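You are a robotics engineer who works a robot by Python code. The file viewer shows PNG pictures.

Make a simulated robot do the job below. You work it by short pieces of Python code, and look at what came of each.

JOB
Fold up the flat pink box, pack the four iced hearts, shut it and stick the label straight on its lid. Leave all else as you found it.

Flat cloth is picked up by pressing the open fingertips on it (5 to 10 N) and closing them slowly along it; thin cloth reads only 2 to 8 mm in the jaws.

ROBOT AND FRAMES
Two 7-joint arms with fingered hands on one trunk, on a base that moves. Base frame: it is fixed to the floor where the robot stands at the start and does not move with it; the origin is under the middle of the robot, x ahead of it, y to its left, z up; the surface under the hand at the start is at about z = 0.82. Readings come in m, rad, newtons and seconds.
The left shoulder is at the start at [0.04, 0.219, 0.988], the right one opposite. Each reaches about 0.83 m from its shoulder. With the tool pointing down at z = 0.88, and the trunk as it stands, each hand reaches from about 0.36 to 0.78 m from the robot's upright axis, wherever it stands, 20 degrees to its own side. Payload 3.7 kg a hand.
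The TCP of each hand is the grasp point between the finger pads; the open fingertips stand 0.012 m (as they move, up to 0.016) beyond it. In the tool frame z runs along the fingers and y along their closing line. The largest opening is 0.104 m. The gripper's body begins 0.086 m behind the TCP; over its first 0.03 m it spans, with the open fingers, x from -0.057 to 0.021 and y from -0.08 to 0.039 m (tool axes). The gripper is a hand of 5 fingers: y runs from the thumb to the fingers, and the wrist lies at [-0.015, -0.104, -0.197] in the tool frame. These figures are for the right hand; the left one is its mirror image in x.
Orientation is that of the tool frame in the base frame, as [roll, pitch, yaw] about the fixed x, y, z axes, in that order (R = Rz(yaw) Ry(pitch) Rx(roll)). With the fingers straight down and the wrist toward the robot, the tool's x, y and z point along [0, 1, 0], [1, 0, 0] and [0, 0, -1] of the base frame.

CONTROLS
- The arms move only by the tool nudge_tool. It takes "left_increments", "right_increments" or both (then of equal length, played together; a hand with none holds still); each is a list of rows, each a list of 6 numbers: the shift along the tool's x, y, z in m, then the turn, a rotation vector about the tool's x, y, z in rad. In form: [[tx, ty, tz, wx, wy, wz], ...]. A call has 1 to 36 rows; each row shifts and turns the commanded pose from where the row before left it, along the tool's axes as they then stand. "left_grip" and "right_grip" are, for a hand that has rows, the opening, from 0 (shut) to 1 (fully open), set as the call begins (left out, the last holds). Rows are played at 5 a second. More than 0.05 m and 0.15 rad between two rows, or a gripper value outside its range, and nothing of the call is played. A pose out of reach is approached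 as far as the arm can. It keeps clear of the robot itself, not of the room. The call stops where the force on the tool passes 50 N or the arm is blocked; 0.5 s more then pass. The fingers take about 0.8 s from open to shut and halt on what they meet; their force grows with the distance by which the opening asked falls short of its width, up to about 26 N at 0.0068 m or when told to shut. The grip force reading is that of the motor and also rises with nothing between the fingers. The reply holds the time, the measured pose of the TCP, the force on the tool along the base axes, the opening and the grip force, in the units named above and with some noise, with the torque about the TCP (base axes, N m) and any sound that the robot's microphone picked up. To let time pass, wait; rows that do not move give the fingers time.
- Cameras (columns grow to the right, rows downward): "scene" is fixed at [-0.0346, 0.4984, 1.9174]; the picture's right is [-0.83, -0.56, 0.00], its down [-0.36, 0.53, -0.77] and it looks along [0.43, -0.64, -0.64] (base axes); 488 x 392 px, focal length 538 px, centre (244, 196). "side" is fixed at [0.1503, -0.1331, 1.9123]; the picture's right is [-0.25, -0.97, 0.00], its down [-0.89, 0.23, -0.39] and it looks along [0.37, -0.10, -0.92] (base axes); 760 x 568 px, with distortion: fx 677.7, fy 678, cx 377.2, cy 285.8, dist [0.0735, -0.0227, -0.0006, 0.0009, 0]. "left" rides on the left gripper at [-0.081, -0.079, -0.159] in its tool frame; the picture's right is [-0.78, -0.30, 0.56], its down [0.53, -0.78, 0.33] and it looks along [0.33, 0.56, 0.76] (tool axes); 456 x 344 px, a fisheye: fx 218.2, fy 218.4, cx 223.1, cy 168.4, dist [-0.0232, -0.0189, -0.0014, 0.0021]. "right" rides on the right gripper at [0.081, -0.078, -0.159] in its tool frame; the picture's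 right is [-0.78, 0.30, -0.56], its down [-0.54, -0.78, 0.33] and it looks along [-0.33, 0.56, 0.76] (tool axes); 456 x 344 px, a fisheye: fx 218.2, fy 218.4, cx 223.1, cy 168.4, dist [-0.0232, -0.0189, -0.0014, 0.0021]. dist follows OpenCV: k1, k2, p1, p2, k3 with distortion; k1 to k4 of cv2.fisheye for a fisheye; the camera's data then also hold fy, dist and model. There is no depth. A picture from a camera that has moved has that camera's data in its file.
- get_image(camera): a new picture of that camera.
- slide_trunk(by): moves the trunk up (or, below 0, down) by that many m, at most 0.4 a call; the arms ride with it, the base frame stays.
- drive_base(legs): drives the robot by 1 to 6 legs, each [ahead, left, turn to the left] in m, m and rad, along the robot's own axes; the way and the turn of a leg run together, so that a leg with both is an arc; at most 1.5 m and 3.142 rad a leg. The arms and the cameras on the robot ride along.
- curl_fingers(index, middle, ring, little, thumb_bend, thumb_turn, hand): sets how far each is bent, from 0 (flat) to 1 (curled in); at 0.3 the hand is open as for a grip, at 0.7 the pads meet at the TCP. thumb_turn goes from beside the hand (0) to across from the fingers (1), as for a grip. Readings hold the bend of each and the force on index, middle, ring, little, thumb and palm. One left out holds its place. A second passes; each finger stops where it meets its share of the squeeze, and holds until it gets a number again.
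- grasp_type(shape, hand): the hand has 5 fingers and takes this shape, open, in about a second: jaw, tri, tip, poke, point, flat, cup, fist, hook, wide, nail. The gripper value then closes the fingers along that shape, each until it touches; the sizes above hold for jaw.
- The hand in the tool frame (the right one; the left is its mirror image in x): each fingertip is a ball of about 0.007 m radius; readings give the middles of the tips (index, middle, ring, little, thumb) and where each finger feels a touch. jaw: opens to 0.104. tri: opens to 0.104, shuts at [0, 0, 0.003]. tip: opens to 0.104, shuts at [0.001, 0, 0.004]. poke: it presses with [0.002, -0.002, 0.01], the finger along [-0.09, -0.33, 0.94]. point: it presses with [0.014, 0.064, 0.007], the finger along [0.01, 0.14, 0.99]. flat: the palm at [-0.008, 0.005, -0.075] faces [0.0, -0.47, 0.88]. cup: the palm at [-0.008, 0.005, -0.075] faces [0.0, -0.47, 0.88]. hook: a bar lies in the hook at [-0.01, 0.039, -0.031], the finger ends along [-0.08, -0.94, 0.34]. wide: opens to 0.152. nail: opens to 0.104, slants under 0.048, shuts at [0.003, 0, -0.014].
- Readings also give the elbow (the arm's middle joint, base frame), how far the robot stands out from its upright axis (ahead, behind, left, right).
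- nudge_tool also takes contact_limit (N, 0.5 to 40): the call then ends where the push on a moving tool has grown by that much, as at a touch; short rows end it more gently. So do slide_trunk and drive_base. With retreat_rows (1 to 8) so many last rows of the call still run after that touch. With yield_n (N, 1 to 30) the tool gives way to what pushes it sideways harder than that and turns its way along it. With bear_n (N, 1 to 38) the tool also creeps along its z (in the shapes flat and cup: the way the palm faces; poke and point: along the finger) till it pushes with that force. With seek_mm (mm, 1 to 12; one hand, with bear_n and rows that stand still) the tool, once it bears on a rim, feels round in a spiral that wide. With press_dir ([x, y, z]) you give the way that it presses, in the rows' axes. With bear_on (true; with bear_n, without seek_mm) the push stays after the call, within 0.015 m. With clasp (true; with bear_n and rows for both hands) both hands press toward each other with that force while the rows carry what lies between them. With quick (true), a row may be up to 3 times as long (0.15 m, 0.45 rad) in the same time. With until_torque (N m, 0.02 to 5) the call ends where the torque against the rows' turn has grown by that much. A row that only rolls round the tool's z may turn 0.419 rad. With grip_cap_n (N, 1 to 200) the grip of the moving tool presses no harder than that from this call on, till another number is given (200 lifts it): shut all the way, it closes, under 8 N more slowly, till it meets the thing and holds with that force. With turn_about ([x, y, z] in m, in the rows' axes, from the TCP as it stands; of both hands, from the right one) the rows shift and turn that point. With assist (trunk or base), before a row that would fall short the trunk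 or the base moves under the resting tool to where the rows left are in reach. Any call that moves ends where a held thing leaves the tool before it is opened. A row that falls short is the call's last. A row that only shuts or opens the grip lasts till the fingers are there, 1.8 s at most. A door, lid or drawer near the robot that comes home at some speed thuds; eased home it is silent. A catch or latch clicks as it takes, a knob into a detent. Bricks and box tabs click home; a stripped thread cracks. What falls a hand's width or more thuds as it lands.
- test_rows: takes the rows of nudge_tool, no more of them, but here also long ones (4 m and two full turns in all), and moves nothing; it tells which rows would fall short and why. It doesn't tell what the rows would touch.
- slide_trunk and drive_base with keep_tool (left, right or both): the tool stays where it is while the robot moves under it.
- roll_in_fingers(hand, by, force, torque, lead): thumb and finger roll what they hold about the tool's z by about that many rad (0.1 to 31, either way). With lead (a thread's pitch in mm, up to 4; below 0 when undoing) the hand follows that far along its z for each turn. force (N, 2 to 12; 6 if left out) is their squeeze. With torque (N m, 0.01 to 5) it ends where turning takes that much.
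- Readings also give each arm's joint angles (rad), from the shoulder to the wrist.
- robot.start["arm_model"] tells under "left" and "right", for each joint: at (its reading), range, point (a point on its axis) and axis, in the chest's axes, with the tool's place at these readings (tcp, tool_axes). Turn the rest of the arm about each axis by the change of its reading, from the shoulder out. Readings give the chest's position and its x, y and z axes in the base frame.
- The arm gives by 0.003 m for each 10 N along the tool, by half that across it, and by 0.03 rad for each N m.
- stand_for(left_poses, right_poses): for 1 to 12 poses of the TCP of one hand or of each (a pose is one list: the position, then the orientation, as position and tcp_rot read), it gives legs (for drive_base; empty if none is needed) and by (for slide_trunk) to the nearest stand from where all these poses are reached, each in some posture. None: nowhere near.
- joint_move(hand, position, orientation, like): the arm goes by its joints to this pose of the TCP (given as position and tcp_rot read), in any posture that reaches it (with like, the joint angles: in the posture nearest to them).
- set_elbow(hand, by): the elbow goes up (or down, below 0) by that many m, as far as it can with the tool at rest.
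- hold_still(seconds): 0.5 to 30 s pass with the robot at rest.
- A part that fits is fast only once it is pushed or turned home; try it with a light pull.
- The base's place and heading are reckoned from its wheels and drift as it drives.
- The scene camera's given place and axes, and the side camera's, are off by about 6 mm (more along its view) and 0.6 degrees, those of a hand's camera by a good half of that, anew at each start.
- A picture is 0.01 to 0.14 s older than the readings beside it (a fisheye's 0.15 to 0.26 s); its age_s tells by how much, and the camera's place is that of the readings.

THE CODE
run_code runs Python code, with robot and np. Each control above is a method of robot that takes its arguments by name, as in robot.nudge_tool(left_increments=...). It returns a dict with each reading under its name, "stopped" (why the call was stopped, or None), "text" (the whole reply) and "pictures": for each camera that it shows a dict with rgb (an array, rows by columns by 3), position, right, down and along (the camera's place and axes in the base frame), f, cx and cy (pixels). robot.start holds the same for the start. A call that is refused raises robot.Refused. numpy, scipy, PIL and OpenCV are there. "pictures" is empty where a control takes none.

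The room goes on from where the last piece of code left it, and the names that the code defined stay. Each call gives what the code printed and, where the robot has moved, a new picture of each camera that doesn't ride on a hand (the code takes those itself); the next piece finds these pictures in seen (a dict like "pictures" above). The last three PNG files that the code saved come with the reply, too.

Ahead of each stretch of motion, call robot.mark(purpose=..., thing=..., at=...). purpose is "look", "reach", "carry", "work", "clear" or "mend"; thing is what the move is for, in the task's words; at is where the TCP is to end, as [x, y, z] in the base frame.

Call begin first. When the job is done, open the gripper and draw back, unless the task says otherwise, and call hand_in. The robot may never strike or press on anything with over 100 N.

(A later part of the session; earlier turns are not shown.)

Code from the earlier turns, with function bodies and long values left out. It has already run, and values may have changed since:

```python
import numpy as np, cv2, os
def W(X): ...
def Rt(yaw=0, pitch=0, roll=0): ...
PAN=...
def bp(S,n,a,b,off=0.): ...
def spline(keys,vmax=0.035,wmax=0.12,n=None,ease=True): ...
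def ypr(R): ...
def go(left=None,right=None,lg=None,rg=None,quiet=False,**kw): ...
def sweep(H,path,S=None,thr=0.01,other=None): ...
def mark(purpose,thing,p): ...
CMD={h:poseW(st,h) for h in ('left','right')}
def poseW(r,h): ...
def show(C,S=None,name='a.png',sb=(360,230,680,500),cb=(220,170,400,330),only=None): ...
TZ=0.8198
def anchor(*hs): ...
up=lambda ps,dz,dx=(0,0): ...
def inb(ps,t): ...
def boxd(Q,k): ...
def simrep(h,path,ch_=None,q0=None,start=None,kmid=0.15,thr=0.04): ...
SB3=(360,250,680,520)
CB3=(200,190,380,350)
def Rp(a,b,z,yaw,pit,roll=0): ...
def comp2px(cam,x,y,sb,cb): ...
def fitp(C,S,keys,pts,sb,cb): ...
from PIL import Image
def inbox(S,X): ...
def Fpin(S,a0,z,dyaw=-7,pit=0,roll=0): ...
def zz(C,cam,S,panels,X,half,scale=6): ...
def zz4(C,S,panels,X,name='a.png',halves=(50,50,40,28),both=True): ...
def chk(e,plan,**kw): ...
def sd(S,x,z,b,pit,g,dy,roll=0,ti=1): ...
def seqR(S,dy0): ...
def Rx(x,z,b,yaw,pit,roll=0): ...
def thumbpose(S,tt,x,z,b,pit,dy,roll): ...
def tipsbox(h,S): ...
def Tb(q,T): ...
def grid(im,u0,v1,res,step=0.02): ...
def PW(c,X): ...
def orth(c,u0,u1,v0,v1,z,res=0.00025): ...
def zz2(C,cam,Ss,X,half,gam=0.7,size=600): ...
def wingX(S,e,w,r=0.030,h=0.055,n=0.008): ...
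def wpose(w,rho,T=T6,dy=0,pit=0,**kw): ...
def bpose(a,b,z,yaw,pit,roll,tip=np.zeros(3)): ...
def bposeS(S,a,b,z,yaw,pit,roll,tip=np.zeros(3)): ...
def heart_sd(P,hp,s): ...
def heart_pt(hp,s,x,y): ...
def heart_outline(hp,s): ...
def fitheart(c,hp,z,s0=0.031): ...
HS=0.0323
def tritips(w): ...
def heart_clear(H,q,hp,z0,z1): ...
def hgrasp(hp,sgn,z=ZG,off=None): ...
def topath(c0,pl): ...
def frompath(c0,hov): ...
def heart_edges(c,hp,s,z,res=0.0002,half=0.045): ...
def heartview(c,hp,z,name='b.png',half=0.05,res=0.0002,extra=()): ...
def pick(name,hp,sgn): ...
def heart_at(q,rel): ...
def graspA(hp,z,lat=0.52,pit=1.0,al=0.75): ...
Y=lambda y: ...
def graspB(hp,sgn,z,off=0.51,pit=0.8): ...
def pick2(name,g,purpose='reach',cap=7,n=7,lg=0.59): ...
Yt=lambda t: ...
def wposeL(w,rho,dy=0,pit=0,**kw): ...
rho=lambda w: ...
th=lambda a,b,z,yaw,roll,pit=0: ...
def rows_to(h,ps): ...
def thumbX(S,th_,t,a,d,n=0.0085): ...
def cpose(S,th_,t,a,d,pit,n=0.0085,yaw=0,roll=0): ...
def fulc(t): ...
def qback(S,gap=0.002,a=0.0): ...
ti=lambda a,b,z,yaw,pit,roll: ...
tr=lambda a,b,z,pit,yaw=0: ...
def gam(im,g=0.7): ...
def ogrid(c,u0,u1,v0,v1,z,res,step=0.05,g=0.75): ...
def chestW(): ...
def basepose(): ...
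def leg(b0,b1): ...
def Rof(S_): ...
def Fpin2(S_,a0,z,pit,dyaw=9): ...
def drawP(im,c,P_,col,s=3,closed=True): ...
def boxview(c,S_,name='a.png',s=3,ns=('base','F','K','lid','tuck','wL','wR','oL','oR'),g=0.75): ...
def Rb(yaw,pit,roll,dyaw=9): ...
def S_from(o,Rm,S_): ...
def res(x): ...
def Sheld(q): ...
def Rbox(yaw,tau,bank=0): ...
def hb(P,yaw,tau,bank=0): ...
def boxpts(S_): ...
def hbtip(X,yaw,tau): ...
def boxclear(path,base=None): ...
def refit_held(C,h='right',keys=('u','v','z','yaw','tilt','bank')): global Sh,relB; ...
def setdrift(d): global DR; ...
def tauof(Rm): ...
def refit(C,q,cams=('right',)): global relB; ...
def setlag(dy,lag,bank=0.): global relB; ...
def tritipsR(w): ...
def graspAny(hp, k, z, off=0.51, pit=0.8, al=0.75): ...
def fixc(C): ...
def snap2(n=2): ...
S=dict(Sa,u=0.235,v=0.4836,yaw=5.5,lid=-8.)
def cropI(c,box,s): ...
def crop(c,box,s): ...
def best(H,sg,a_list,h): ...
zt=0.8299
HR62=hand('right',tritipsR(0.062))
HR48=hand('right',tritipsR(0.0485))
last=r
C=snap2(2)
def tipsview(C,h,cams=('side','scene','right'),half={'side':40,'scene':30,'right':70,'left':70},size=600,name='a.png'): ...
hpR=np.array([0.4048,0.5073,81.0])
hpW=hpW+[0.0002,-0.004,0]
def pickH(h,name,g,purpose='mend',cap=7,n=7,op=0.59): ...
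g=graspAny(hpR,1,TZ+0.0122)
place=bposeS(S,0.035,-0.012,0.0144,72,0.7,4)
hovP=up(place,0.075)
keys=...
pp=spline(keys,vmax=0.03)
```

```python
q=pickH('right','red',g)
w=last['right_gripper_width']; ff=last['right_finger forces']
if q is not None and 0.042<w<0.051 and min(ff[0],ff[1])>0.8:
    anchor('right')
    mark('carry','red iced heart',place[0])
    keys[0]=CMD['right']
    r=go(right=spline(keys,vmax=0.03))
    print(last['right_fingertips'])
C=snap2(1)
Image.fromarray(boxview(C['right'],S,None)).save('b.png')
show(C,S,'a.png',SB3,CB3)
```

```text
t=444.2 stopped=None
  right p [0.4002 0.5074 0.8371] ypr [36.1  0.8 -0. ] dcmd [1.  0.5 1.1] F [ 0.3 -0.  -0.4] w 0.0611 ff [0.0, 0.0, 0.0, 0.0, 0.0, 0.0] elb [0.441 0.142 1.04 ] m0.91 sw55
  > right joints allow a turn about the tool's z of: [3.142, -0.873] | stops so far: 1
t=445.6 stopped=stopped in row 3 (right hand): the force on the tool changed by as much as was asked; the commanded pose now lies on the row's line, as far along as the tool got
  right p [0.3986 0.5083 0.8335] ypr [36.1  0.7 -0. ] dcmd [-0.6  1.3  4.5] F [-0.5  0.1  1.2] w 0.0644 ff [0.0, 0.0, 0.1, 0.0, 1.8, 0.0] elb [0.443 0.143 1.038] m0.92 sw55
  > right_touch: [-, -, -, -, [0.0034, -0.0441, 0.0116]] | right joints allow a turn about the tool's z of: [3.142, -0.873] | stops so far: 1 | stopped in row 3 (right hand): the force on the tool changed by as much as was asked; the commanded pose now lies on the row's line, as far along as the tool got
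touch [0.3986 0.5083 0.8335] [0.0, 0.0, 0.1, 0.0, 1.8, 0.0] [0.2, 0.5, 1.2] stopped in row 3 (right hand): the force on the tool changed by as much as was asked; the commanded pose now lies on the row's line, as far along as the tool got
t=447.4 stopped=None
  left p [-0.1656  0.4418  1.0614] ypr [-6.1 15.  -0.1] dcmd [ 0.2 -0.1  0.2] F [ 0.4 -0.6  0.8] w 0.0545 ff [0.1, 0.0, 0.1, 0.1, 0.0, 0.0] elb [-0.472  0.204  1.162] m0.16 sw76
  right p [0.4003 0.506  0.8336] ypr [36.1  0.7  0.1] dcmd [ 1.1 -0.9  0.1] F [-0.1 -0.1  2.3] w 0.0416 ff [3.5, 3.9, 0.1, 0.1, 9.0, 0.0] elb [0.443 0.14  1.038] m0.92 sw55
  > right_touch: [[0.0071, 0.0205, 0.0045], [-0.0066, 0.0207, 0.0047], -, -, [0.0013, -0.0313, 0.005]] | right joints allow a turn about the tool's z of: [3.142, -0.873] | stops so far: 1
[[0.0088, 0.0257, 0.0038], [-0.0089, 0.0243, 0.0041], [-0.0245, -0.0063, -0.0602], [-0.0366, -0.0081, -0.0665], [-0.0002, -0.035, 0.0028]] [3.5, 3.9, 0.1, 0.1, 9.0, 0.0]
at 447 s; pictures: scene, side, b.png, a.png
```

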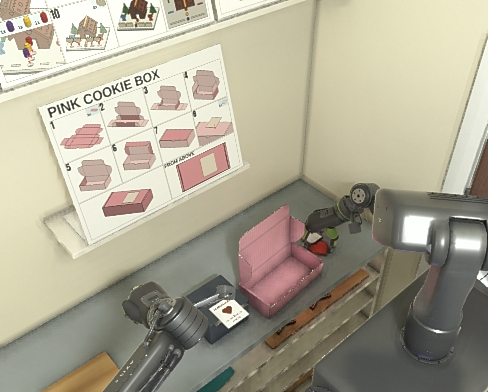

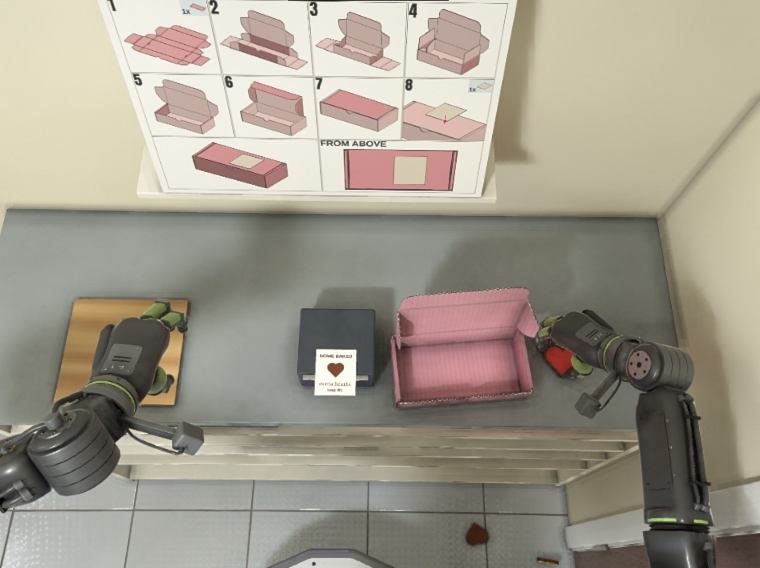

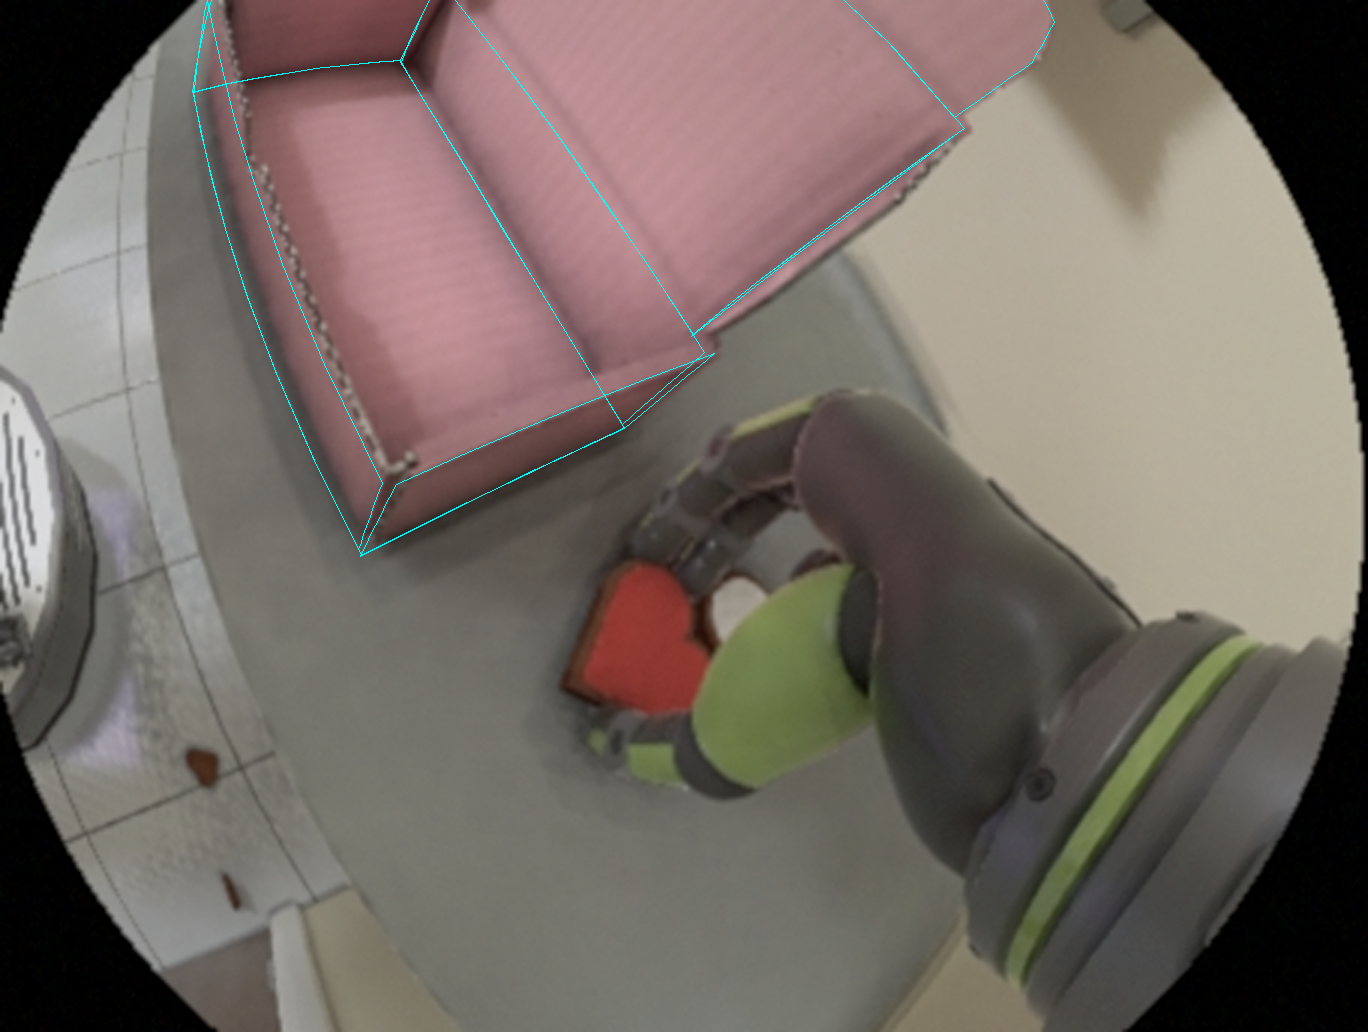

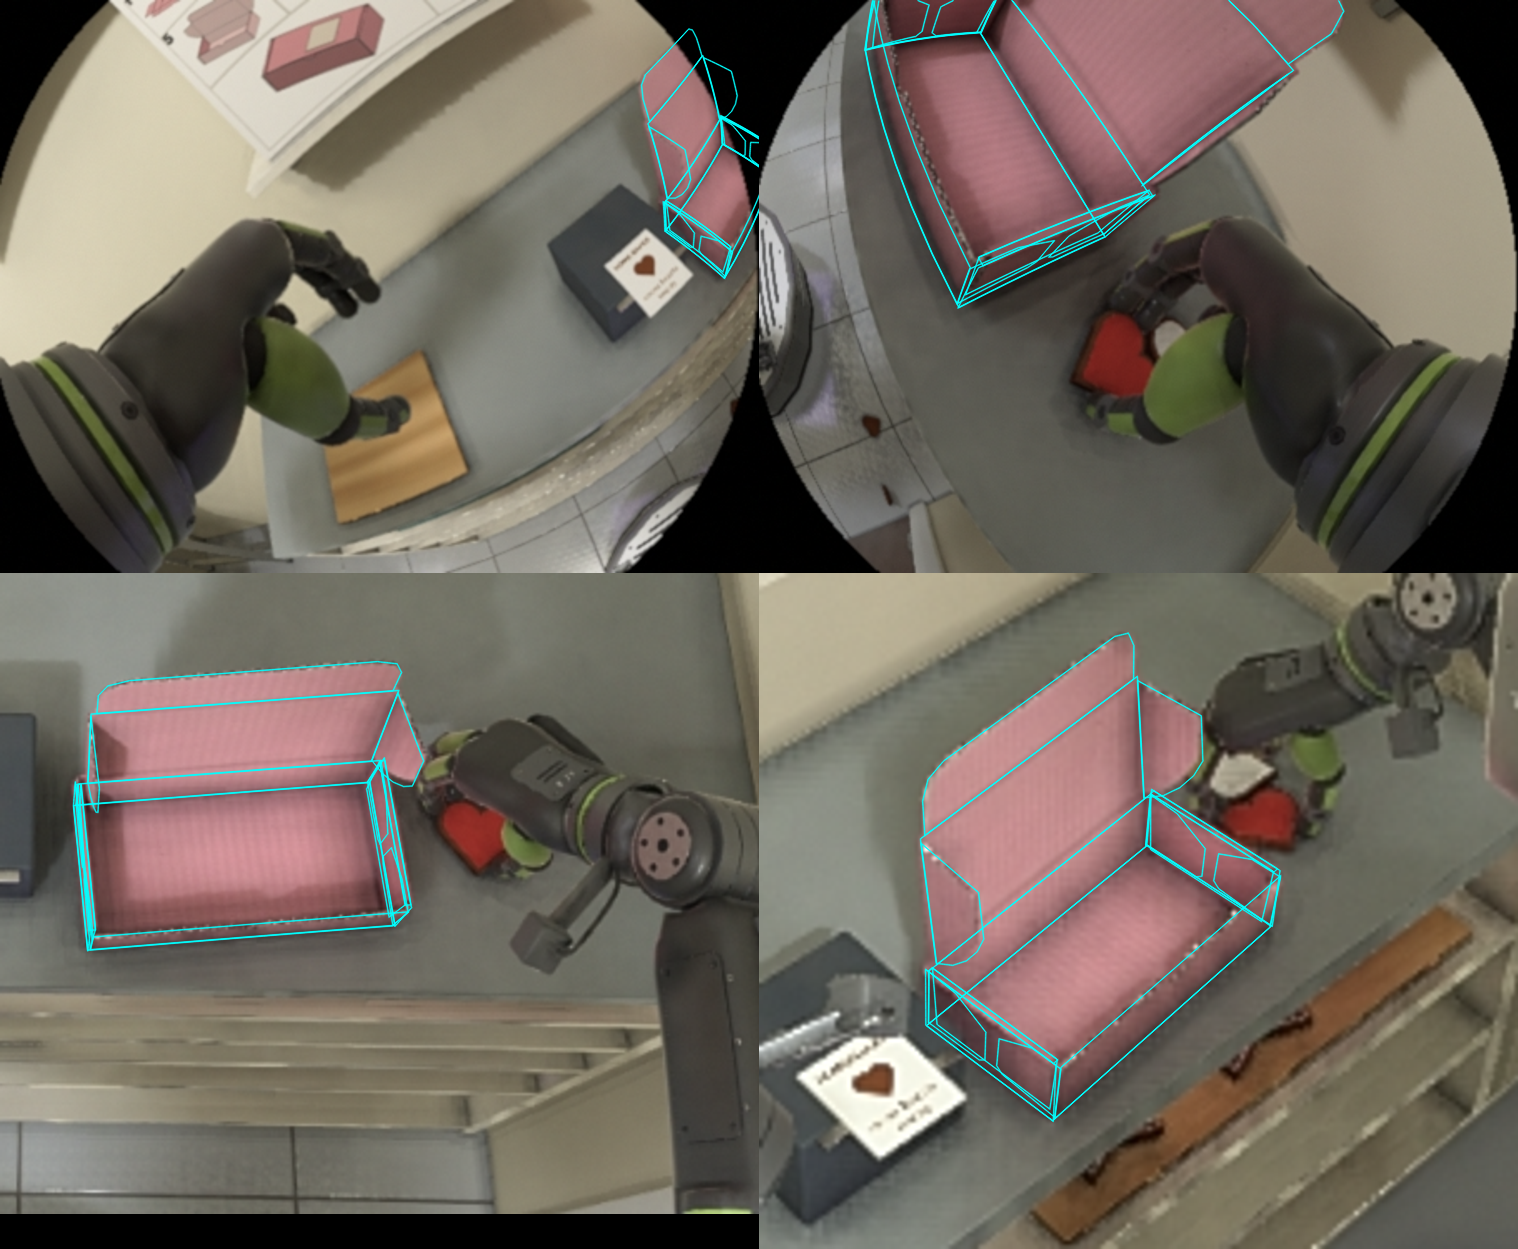

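```python
anchor('right')
place=bposeS(S,0.032,-0.012,0.0144,72,0.7,4)
mark('carry','red iced heart',place[0])
keys=[CMD['right'],up(g,0.028)+(0.02,),(np.array([0.398,0.462,0.895]),Rt(48,0.5,1)),(np.array([0.352,0.435,0.914]),Rt(70,0.6,3)),(np.array([0.30,0.448,0.914]),Rt(77,0.6,4)),up(place,0.062)+(0.015,),up(place,0.008)]
r=go(right=spline(keys,vmax=0.03))
print(last['right_fingertips'])
C=snap2(1)
Image.fromarray(boxview(C['right'],S,None)).save('b.png')
show(C,S,'a.png',SB3,CB3)
```

```text
t=450.9 stopped=None
  left p [-0.1657  0.442   1.0613] ypr [-6.1 15.  -0.1] dcmd [0.1 0.  0.1] F [-0.1 -0.9  0.2] w 0.0545 ff [0.0, 0.1, 0.1, 0.0, 0.1, 0.1] elb [-0.472  0.204  1.162] m0.16 sw76
  right p [0.2667 0.4704 0.8407] ypr [77.2  0.7  4. ] dcmd [-1.3 -0.3 -2.3] F [ 0.   0.  -0.3] w 0.0414 ff [3.5, 3.8, 0.0, 0.0, 6.8, 0.0] elb [0.419 0.161 1.026] m0.67 sw52
  > right_touch: [[0.0081, 0.0209, 0.0039], [-0.0058, 0.0189, 0.0051], -, -, [0.0001, -0.0288, 0.0044]] | right joints allow a turn about the tool's z of: [3.665, -2.094] | stops so far: 1
[[0.0088, 0.0257, 0.0038], [-0.0089, 0.0243, 0.0041], [-0.0249, -0.0043, -0.0663], [-0.037, -0.0047, -0.0714], [-0.0002, -0.035, 0.0028]]
at 451 s; pictures: scene, side, b.png, a.png
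```

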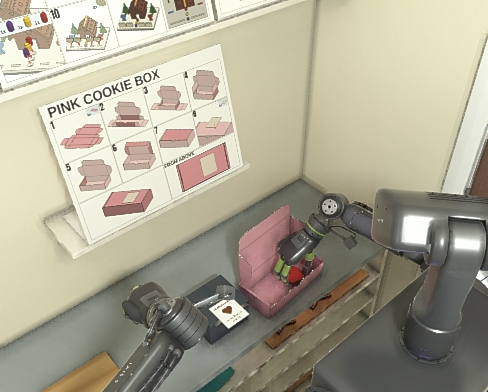

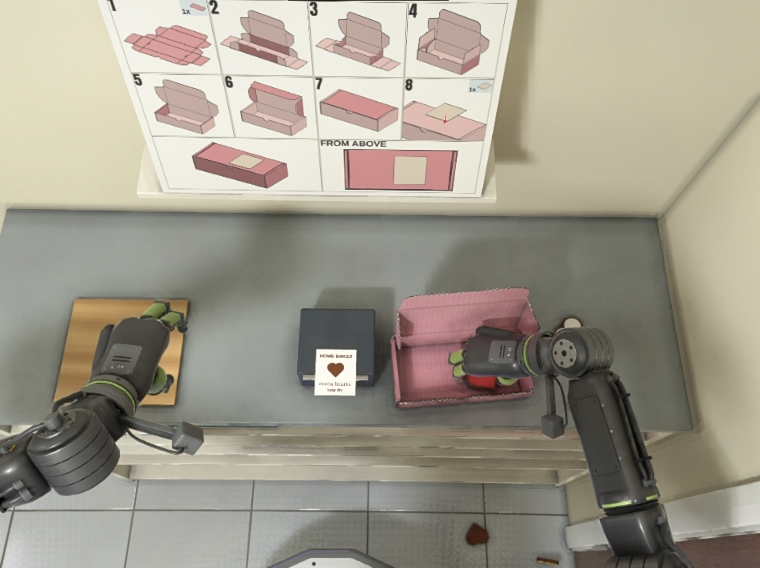

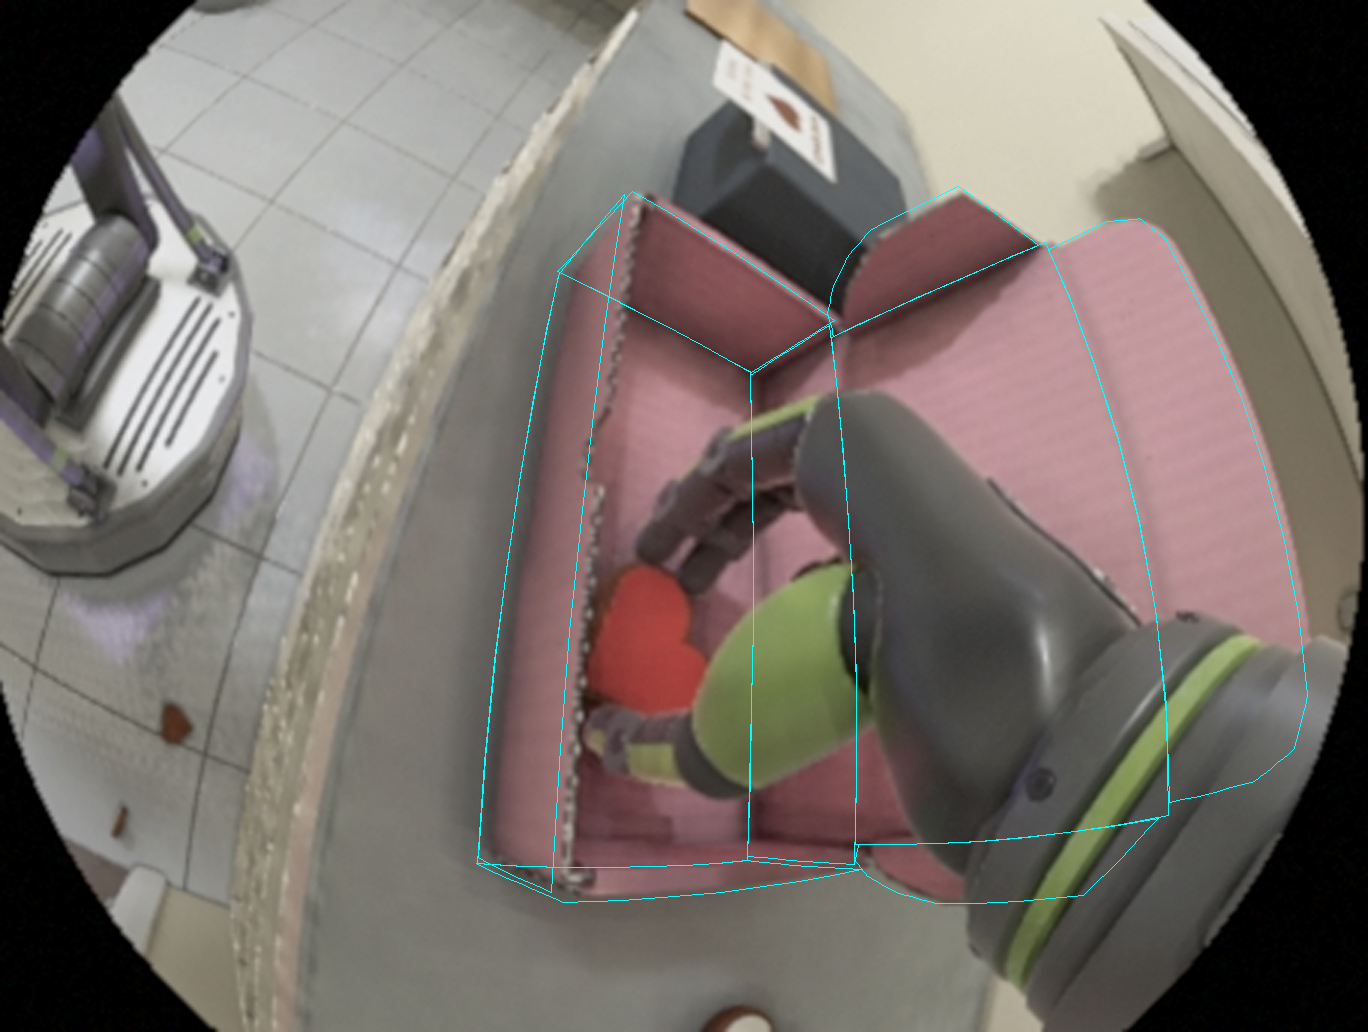

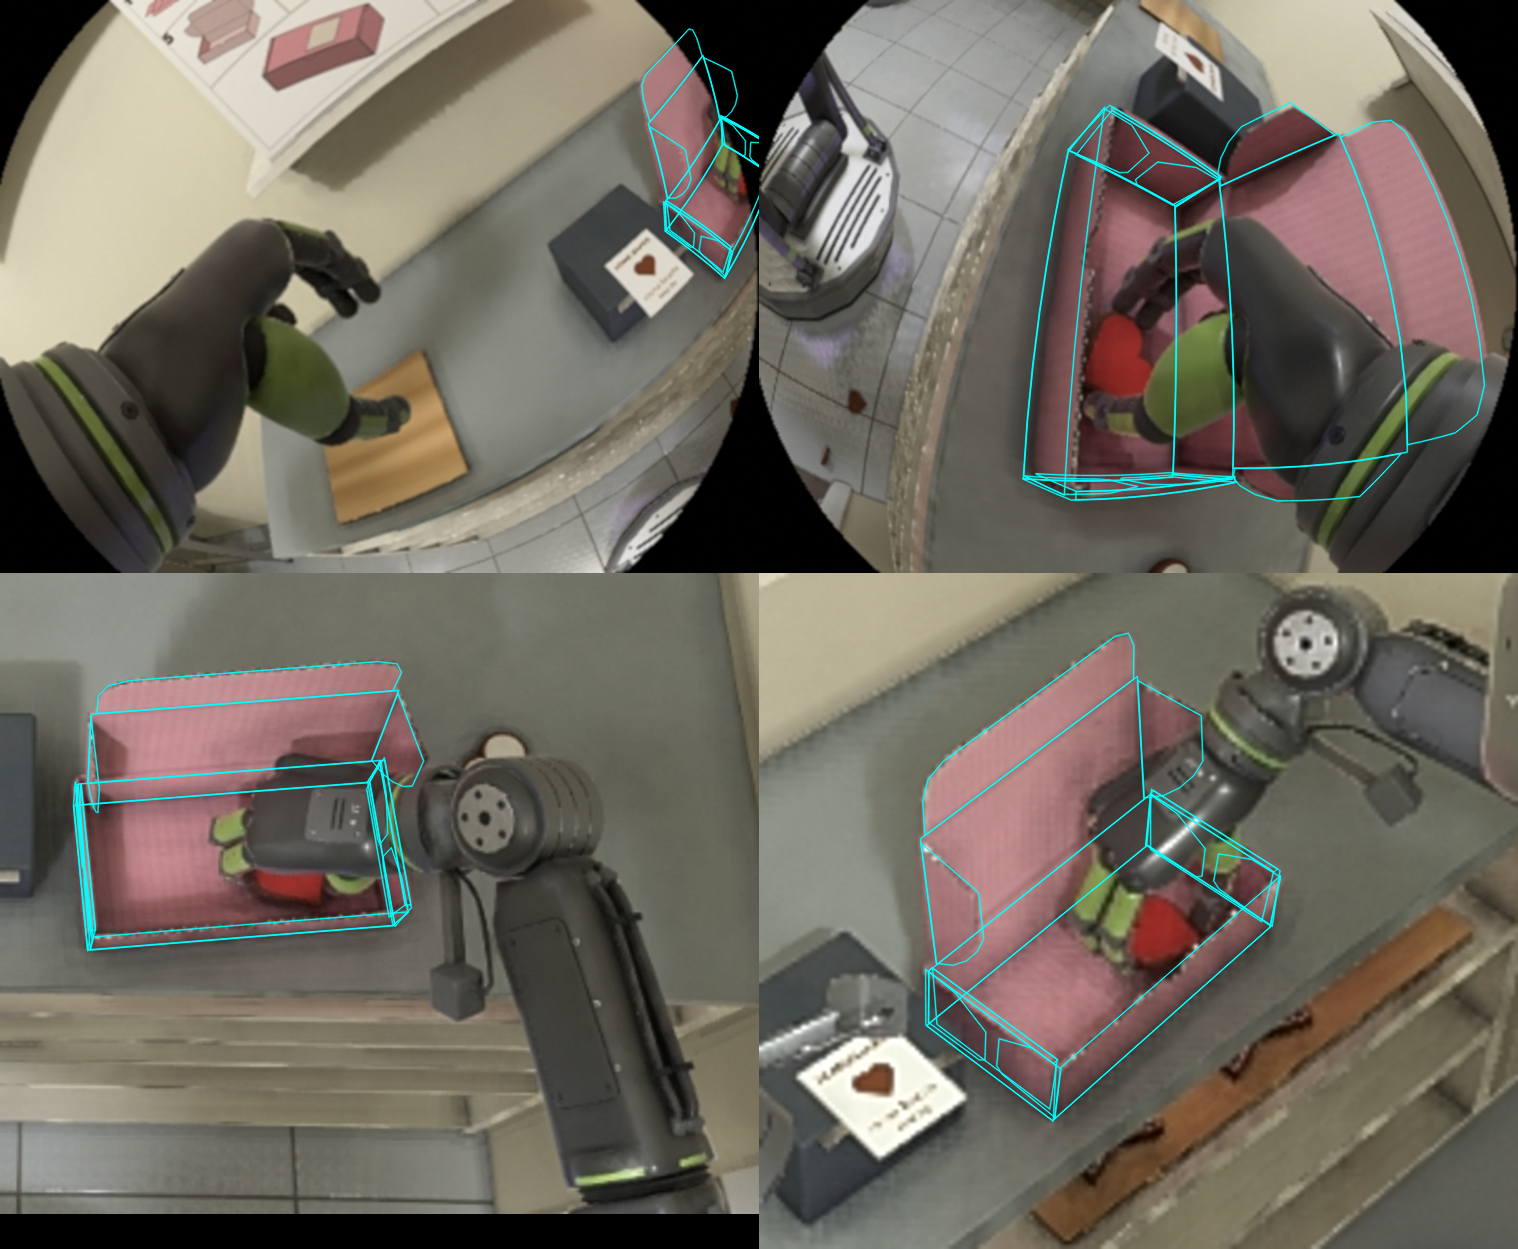

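```python
S['F']=90.0; S['v']+=0.0012
place=bposeS(S,0.032,-0.009,0.0144,72,0.7,4)
r=go(right=spline([CMD['right'],up(place,-0.002)],n=3,ease=False),contact_limit=1.5)
anchor('right'); qd=CMD['right']
placedR=poseW(last,'right')
gW=graspAny(hpW,0,TZ+0.0137); hovW=up(gW,0.028)
mark('clear','red iced heart',up(qd,0.06)[0])
r=go(right=[qd,qd],rg=0.55,quiet=True)
keys=[qd,up(qd,0.062)+(0.015,),(np.array([0.30,0.448,0.914]),Rt(72,0.6,4)),(np.array([0.36,0.435,0.914]),Rt(55,0.6,2)),(np.array([0.415,0.475,0.895]),Rt(25,0.8,0)),hovW]
pp=spline(keys,vmax=0.035,wmax=0.14)
sweep(HR62,pp,S,thr=0.02); o=simrep('right',pp+[gW])
```

```text
t=452.2 stopped=stopped in row 3 (right hand): the force on the tool changed by as much as was asked; the commanded pose now lies on the row's line, as far along as the tool got
  left p [-0.1657  0.4421  1.0611] ypr [-6.1 15.  -0.1] dcmd [ 0.1  0.1 -0.1] F [-0.1  0.1  0.4] w 0.0545 ff [0.0, 0.1, 0.1, 0.0, 0.0, 0.0] elb [-0.472  0.204  1.162] m0.16 sw76
  right p [0.2676 0.4735 0.8356] ypr [77.3  0.8  4. ] dcmd [-0.1 -1.4  2.6] F [-0.7 -0.3  1. ] w 0.0413 ff [3.7, 4.0, 0.0, 0.0, 7.1, 0.0] elb [0.413 0.164 1.026] m0.68 sw52
  > right_touch: [[0.0074, 0.0204, 0.0047], [-0.0058, 0.0193, 0.0044], -, -, [-0.0011, -0.0285, 0.0046]] | right joints allow a turn about the tool's z of: [4.887, -2.094] | stops so far: 1 | stopped in row 3 (right hand): the force on the tool changed by as much as was asked; the commanded pose now lies on the row's line, as far along as the tool got
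t=453.7 stopped=None
  right p [0.2666 0.4732 0.8347] ypr [77.3  0.9  4. ] dcmd [-0.9 -0.3 -0.9] F [ 0.1 -0.2  0. ] w 0.0565 ff [0.0, 0.0, 0.0, 0.0, 0.0, 0.0] elb [0.415 0.166 1.024] m0.68 sw52
  > right joints allow a turn about the tool's z of: [4.887, -2.094] | stops so far: 1
clear(16 rows): F/thumb:15@0 F/thumb1:15@0 K/little:18@0 K/little1:18@0 base/index:11@0 base/middle:12@0 base/thumb:12@0 counter/index:13@0 counter/middle:14@0 counter/thumb:14@0 iR/thumb:18@0 iR/thumb1:17@0 lid/little:16@0 lid/little1:12@0 lid/palm:12@0 sR/thumb:18@0 sR/thumb1:17@0 tuck/little1:19@3 tuck/palm:19@3 wR/flange:14@0 wR/middle:9@9 wR/middle1:9@9 wR/palm:18@0
right margin 0.55@4 links:  | end elbow [0.424 0.153 1.032] q [ 0.54  0.74 -0.33  1.19  0.86 -0.95 -0.1 ]
at 454 s; pictures: scene, side
```

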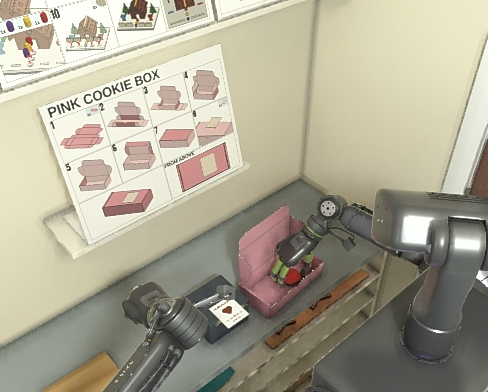

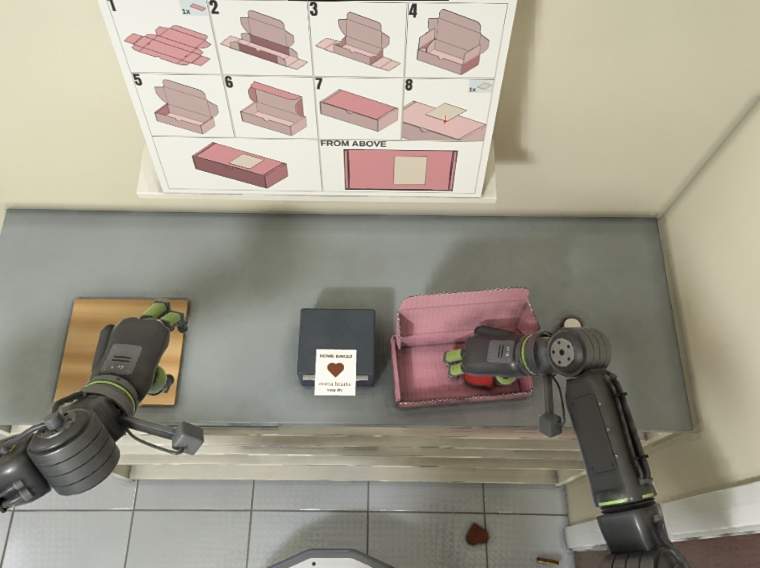

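```python
mark('reach','white iced heart',hovW[0])
r=go(right=pp)
C=snap2(2)
try:
    x,e=fitheart(C['right'],hpW,zt); print('R cam',x,e)
except Exception as ex: print(ex)
try:
    x2,e=fitheart(C['side'],hpW,zt); print('side',x2,e)
except Exception as ex: print(ex)
ims=[heartview(C[k],hpW,zt,None,half=0.06,res=0.0002) for k in ('right','side','scene')]
Image.fromarray(np.hstack(ims)).save('b.png')
show(C,S,'a.png',SB3,CB3)
```

```text
t=457.3 stopped=None
  left p [-0.1653  0.4419  1.0614] ypr [-6.1 15.1 -0.1] dcmd [ 0.5 -0.1  0.2] F [-0.4 -0.9 -0.3] w 0.0545 ff [0.0, 0.1, 0.1, 0.0, 0.0, 0.1] elb [-0.472  0.204  1.162] m0.16 sw76
  right p [0.4289 0.5523 0.86  ] ypr [ 2.7  0.8 -0.3] dcmd [-0.4  0.  -1.5] F [0.1 0.3 0.4] w 0.057 ff [0.0, 0.0, 0.0, 0.0, 0.0, 0.0] elb [0.431 0.157 1.036] m0.98 sw50
  > right joints allow a turn about the tool's z of: [2.094, -0.873] | stops so far: 1
R cam [  0.426    0.5501 135.4473   0.0299] 0.3149897650297495
side [  0.4255   0.5515 138.2207   0.0275] 1.2772933321797348
at 457 s; pictures: scene, side, b.png, a.png
```

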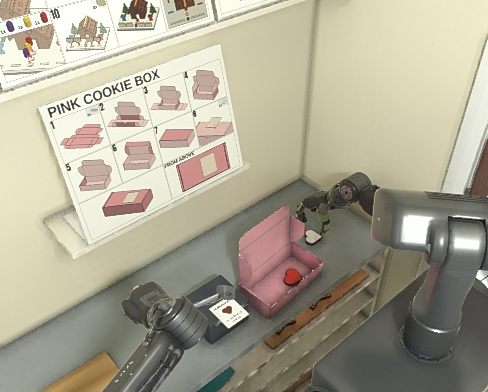

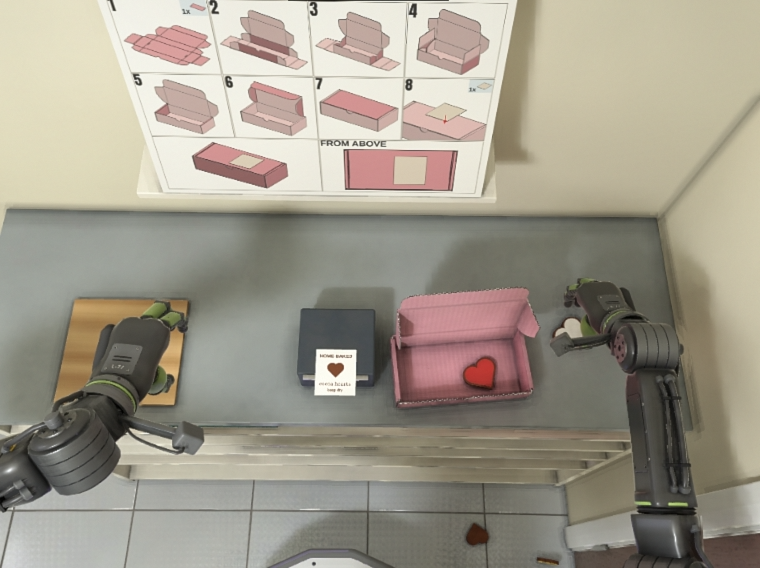

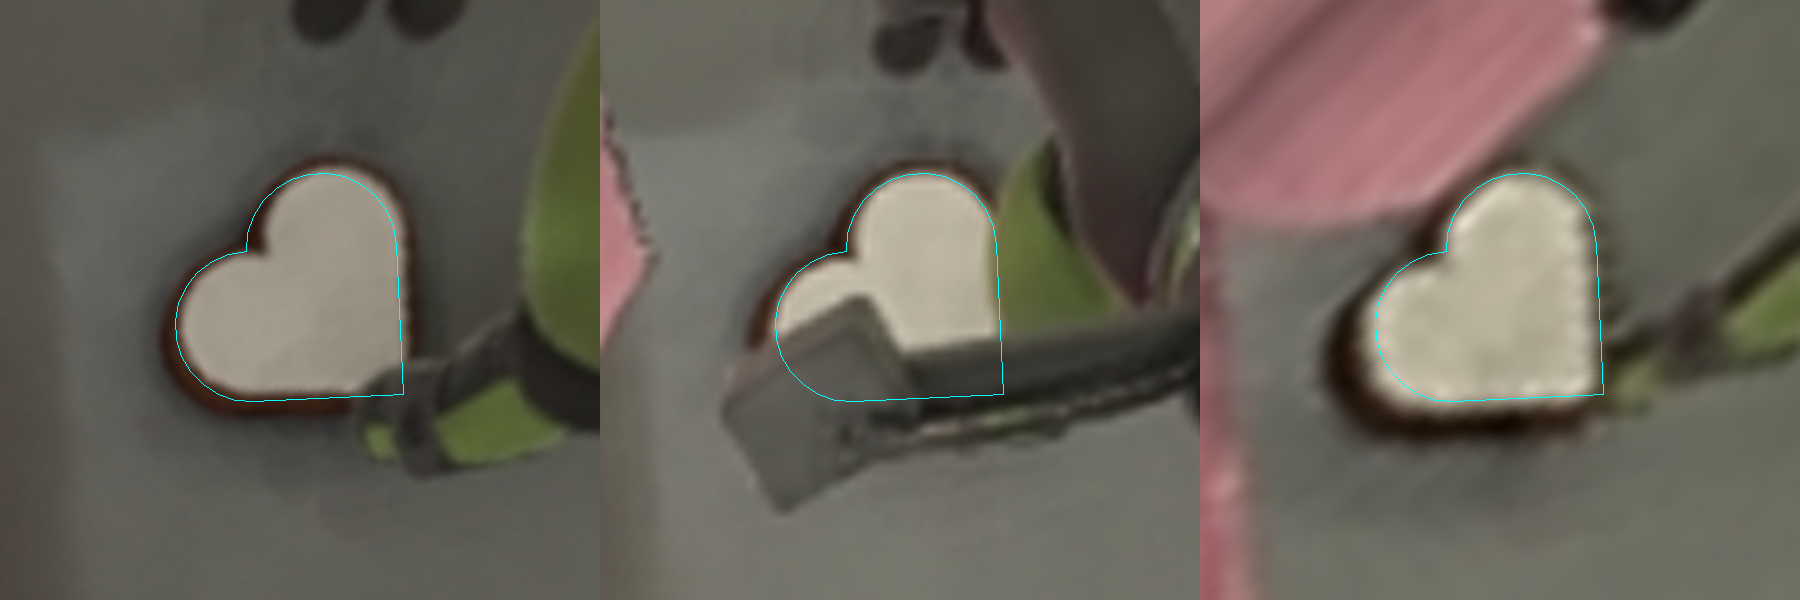

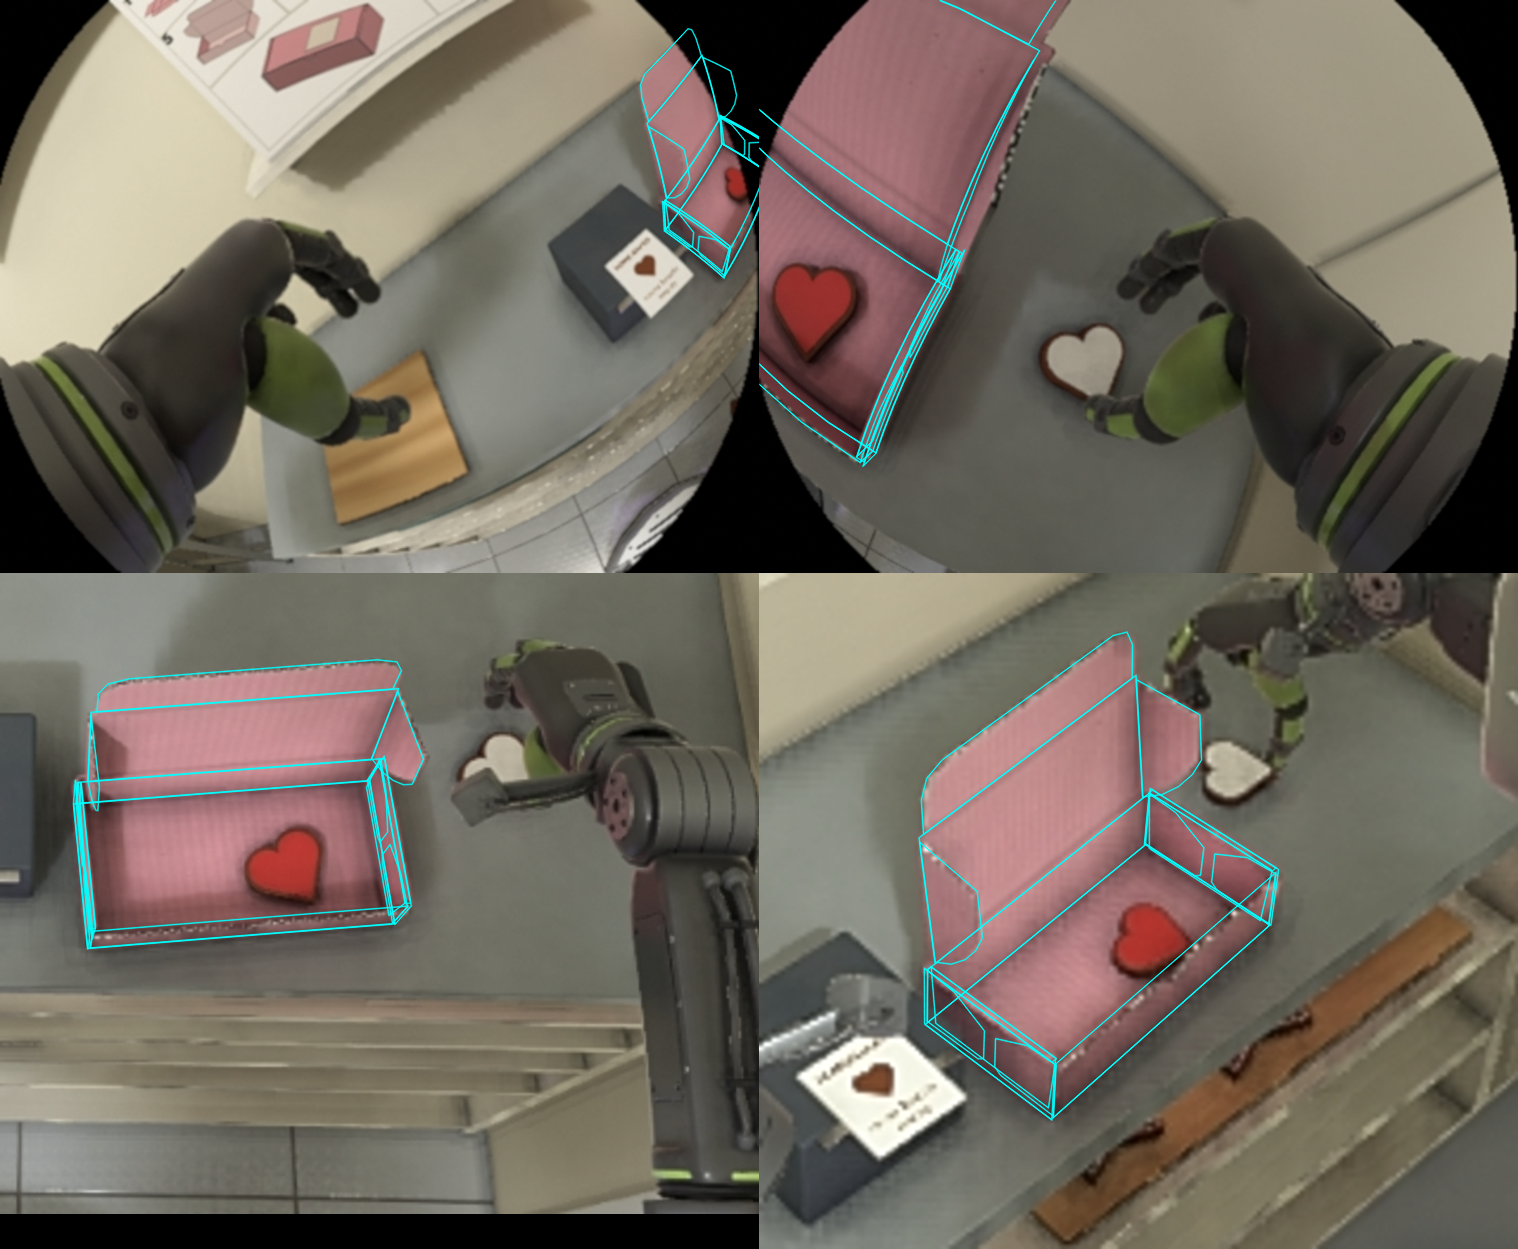

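```python
S['F']=87.5; S['v']-=0.0008
hpW=np.array([0.4258,0.5502,136.0])
xr,e=fitheart(C['side'],[0.27,0.478,122],0.832); print('red in box',xr,inbox(S,[xr[0],xr[1],0.83]),e)
gW=graspAny(hpW,0,TZ+0.0132)
place2=bposeS(S,0.031,-0.004,0.0144+0.0105,74,0.7,4)
keys=[gW,up(gW,0.028)+(0.02,),(np.array([0.42,0.485,0.893]),Rt(28,0.5,1)),(np.array([0.385,0.445,0.908]),Rt(54,0.5,2)),(np.array([0.345,0.435,0.914]),Rt(71,0.6,3)),(np.array([0.298,0.452,0.914]),Rt(78,0.6,4)),up(place2,0.053)+(0.015,),up(place2,0.010)]
pp=spline(keys,vmax=0.033,wmax=0.14)
sweep(HR48,pp,S,thr=0.02); o=simrep('right',pp)
rel=(gW[1].T@(np.r_[hpW[:2],gW[0][2]]-gW[0])+[0,-0.003,0],hpW[2]-ypr(gW[1])[0])
h_=heart_at(place2,rel); ob=inbox(S,np.c_[heart_outline(h_,HS),np.full(30,0.83)]); print(ob.min(0),ob.max(0),inbox(S,[h_[0],h_[1],0.83]))
```

```text
red in box [  0.2721   0.4764 122.6759   0.0278] [ 0.0366 -0.0071  0.0094] 0.44753309108904515
clear(21 rows): counter/index:12@0 counter/middle:12@0 counter/thumb:12@0 lid/little:11@20 lid/little1:8@20 lid/palm:8@20 lid/ring:19@20 lid/ring1:19@20 tuck/little1:13@18 tuck/palm:13@18 wR/flange:13@20 wR/middle:10@9 wR/middle1:10@9 wR/palm:18@20
right margin 0.52@16 links:  | end elbow [0.405 0.171 1.025] q [ 0.58  0.67 -0.41  1.35  1.38 -1.43 -1.25]
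[ 0.0101 -0.0383  0.0094] [0.0617 0.0139 0.0094] [ 0.0355 -0.0102  0.0094]
at 457 s; pictures: none, as the robot has not moved
```

```python
q=pickH('right','white',gW)
w=last['right_gripper_width']; ff=last['right_finger forces']
if q is not None and 0.040<w<0.051 and min(ff[0],ff[1])>1.5:
    anchor('right')
    mark('carry','white iced heart',place2[0])
    keys[0]=CMD['right']
    r=go(right=spline(keys,vmax=0.033,wmax=0.14))
    print(last['right_fingertips'])
C=snap2(1)
Image.fromarray(boxview(C['right'],S,None)).save('b.png')
show(C,S,'a.png',SB3,CB3)
```

```text
t=458.6 stopped=None
  right p [0.4315 0.5527 0.8362] ypr [1.4 0.7 0.3] dcmd [ 1.  -0.6 -0.8] F [-0.4 -0.1 -0.1] w 0.0606 ff [0.1, 0.1, 0.1, 0.0, 0.0, 0.1] elb [0.428 0.153 1.031] m1.03 sw50
  > right joints allow a turn about the tool's z of: [1.92, -0.873] | stops so far: 1
t=460.0 stopped=stopped in row 3 (right hand): the force on the tool changed by as much as was asked; the commanded pose now lies on the row's line, as far along as the tool got
  right p [0.4307 0.5527 0.8321] ypr [1.3 0.5 0.3] dcmd [ 0.2 -0.6  2.1] F [0.4 0.  1.3] w 0.0606 ff [0.0, 0.0, 0.0, 0.0, 1.0, 0.1] elb [0.424 0.158 1.029] m1.04 sw50
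  > right_touch: [-, -, -, -, [0.0022, -0.0436, 0.0123]] | right joints allow a turn about the tool's z of: [1.92, -0.873] | stops so far: 1 | stopped in row 3 (right hand): the force on the tool changed by as much as was asked; the commanded pose now lies on the row's line, as far along as the tool got
touch [0.4307 0.5527 0.8321] [0.0, 0.0, 0.0, 0.0, 1.0, 0.1] [-0.1, -0.4, 1.3] stopped in row 3 (right hand): the force on the tool changed by as much as was asked; the commanded pose now lies on the row's line, as far along as the tool got
t=461.9 stopped=None
  left p [-0.1657  0.4418  1.0613] ypr [-6.1 15.  -0.1] dcmd [ 0.1 -0.2  0.1] F [ 0.7 -0.7 -0.3] w 0.0545 ff [0.0, 0.0, 0.1, 0.0, 0.0, 0.0] elb [-0.472  0.204  1.162] m0.16 sw76
  right p [0.4305 0.5544 0.8319] ypr [ 0.8  0.8 -0.1] dcmd [ 0.   1.1 -0.2] F [-1.   0.9  3.2] w 0.0427 ff [3.6, 3.5, 0.0, 0.0, 8.0, 0.0] elb [0.423 0.159 1.028] m1.05 sw50
  > right_touch: [[0.0071, 0.0232, 0.0046], [-0.0061, 0.024, 0.0054], -, -, [0.0009, -0.0269, 0.0056]] | right joints allow a turn about the tool's z of: [1.92, -0.873] | stops so far: 1
[[0.0086, 0.028, 0.0039], [-0.0084, 0.0283, 0.0045], [-0.0236, -0.0069, -0.0632], [-0.0358, -0.0066, -0.0687], [0.0006, -0.0311, 0.0021]] [3.6, 3.5, 0.0, 0.0, 8.0, 0.0]
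t=466.8 stopped=None
  left p [-0.1657  0.4419  1.0613] ypr [-6.1 15.  -0.1] dcmd [ 0.1 -0.1  0.1] F [ 0.4 -0.2  0.2] w 0.0545 ff [0.1, 0.1, 0.0, 0.1, 0.0, 0.0] elb [-0.472  0.204  1.162] m0.16 sw76
  right p [0.2659 0.4799 0.8536] ypr [79.6  0.4  4.1] dcmd [-0.4  0.9 -1.9] F [ 0.  -0.1  0.9] w 0.043 ff [3.5, 3.0, 0.0, 0.0, 6.0, 0.0] elb [0.411 0.177 1.033] m0.62 sw51
  > right_touch: [[0.0075, 0.0238, 0.0047], [-0.0071, 0.0233, 0.005], -, -, [0.0019, -0.0258, 0.0056]] | right joints allow a turn about the tool's z of: [3.665, -2.094] | stops so far: 1
[[0.0094, 0.0283, 0.0043], [-0.0084, 0.0283, 0.0045], [-0.0243, -0.0035, -0.0652], [-0.0369, -0.0063, -0.0698], [0.0008, -0.0318, 0.0038]]
at 467 s; pictures: scene, side, b.png, a.png
```

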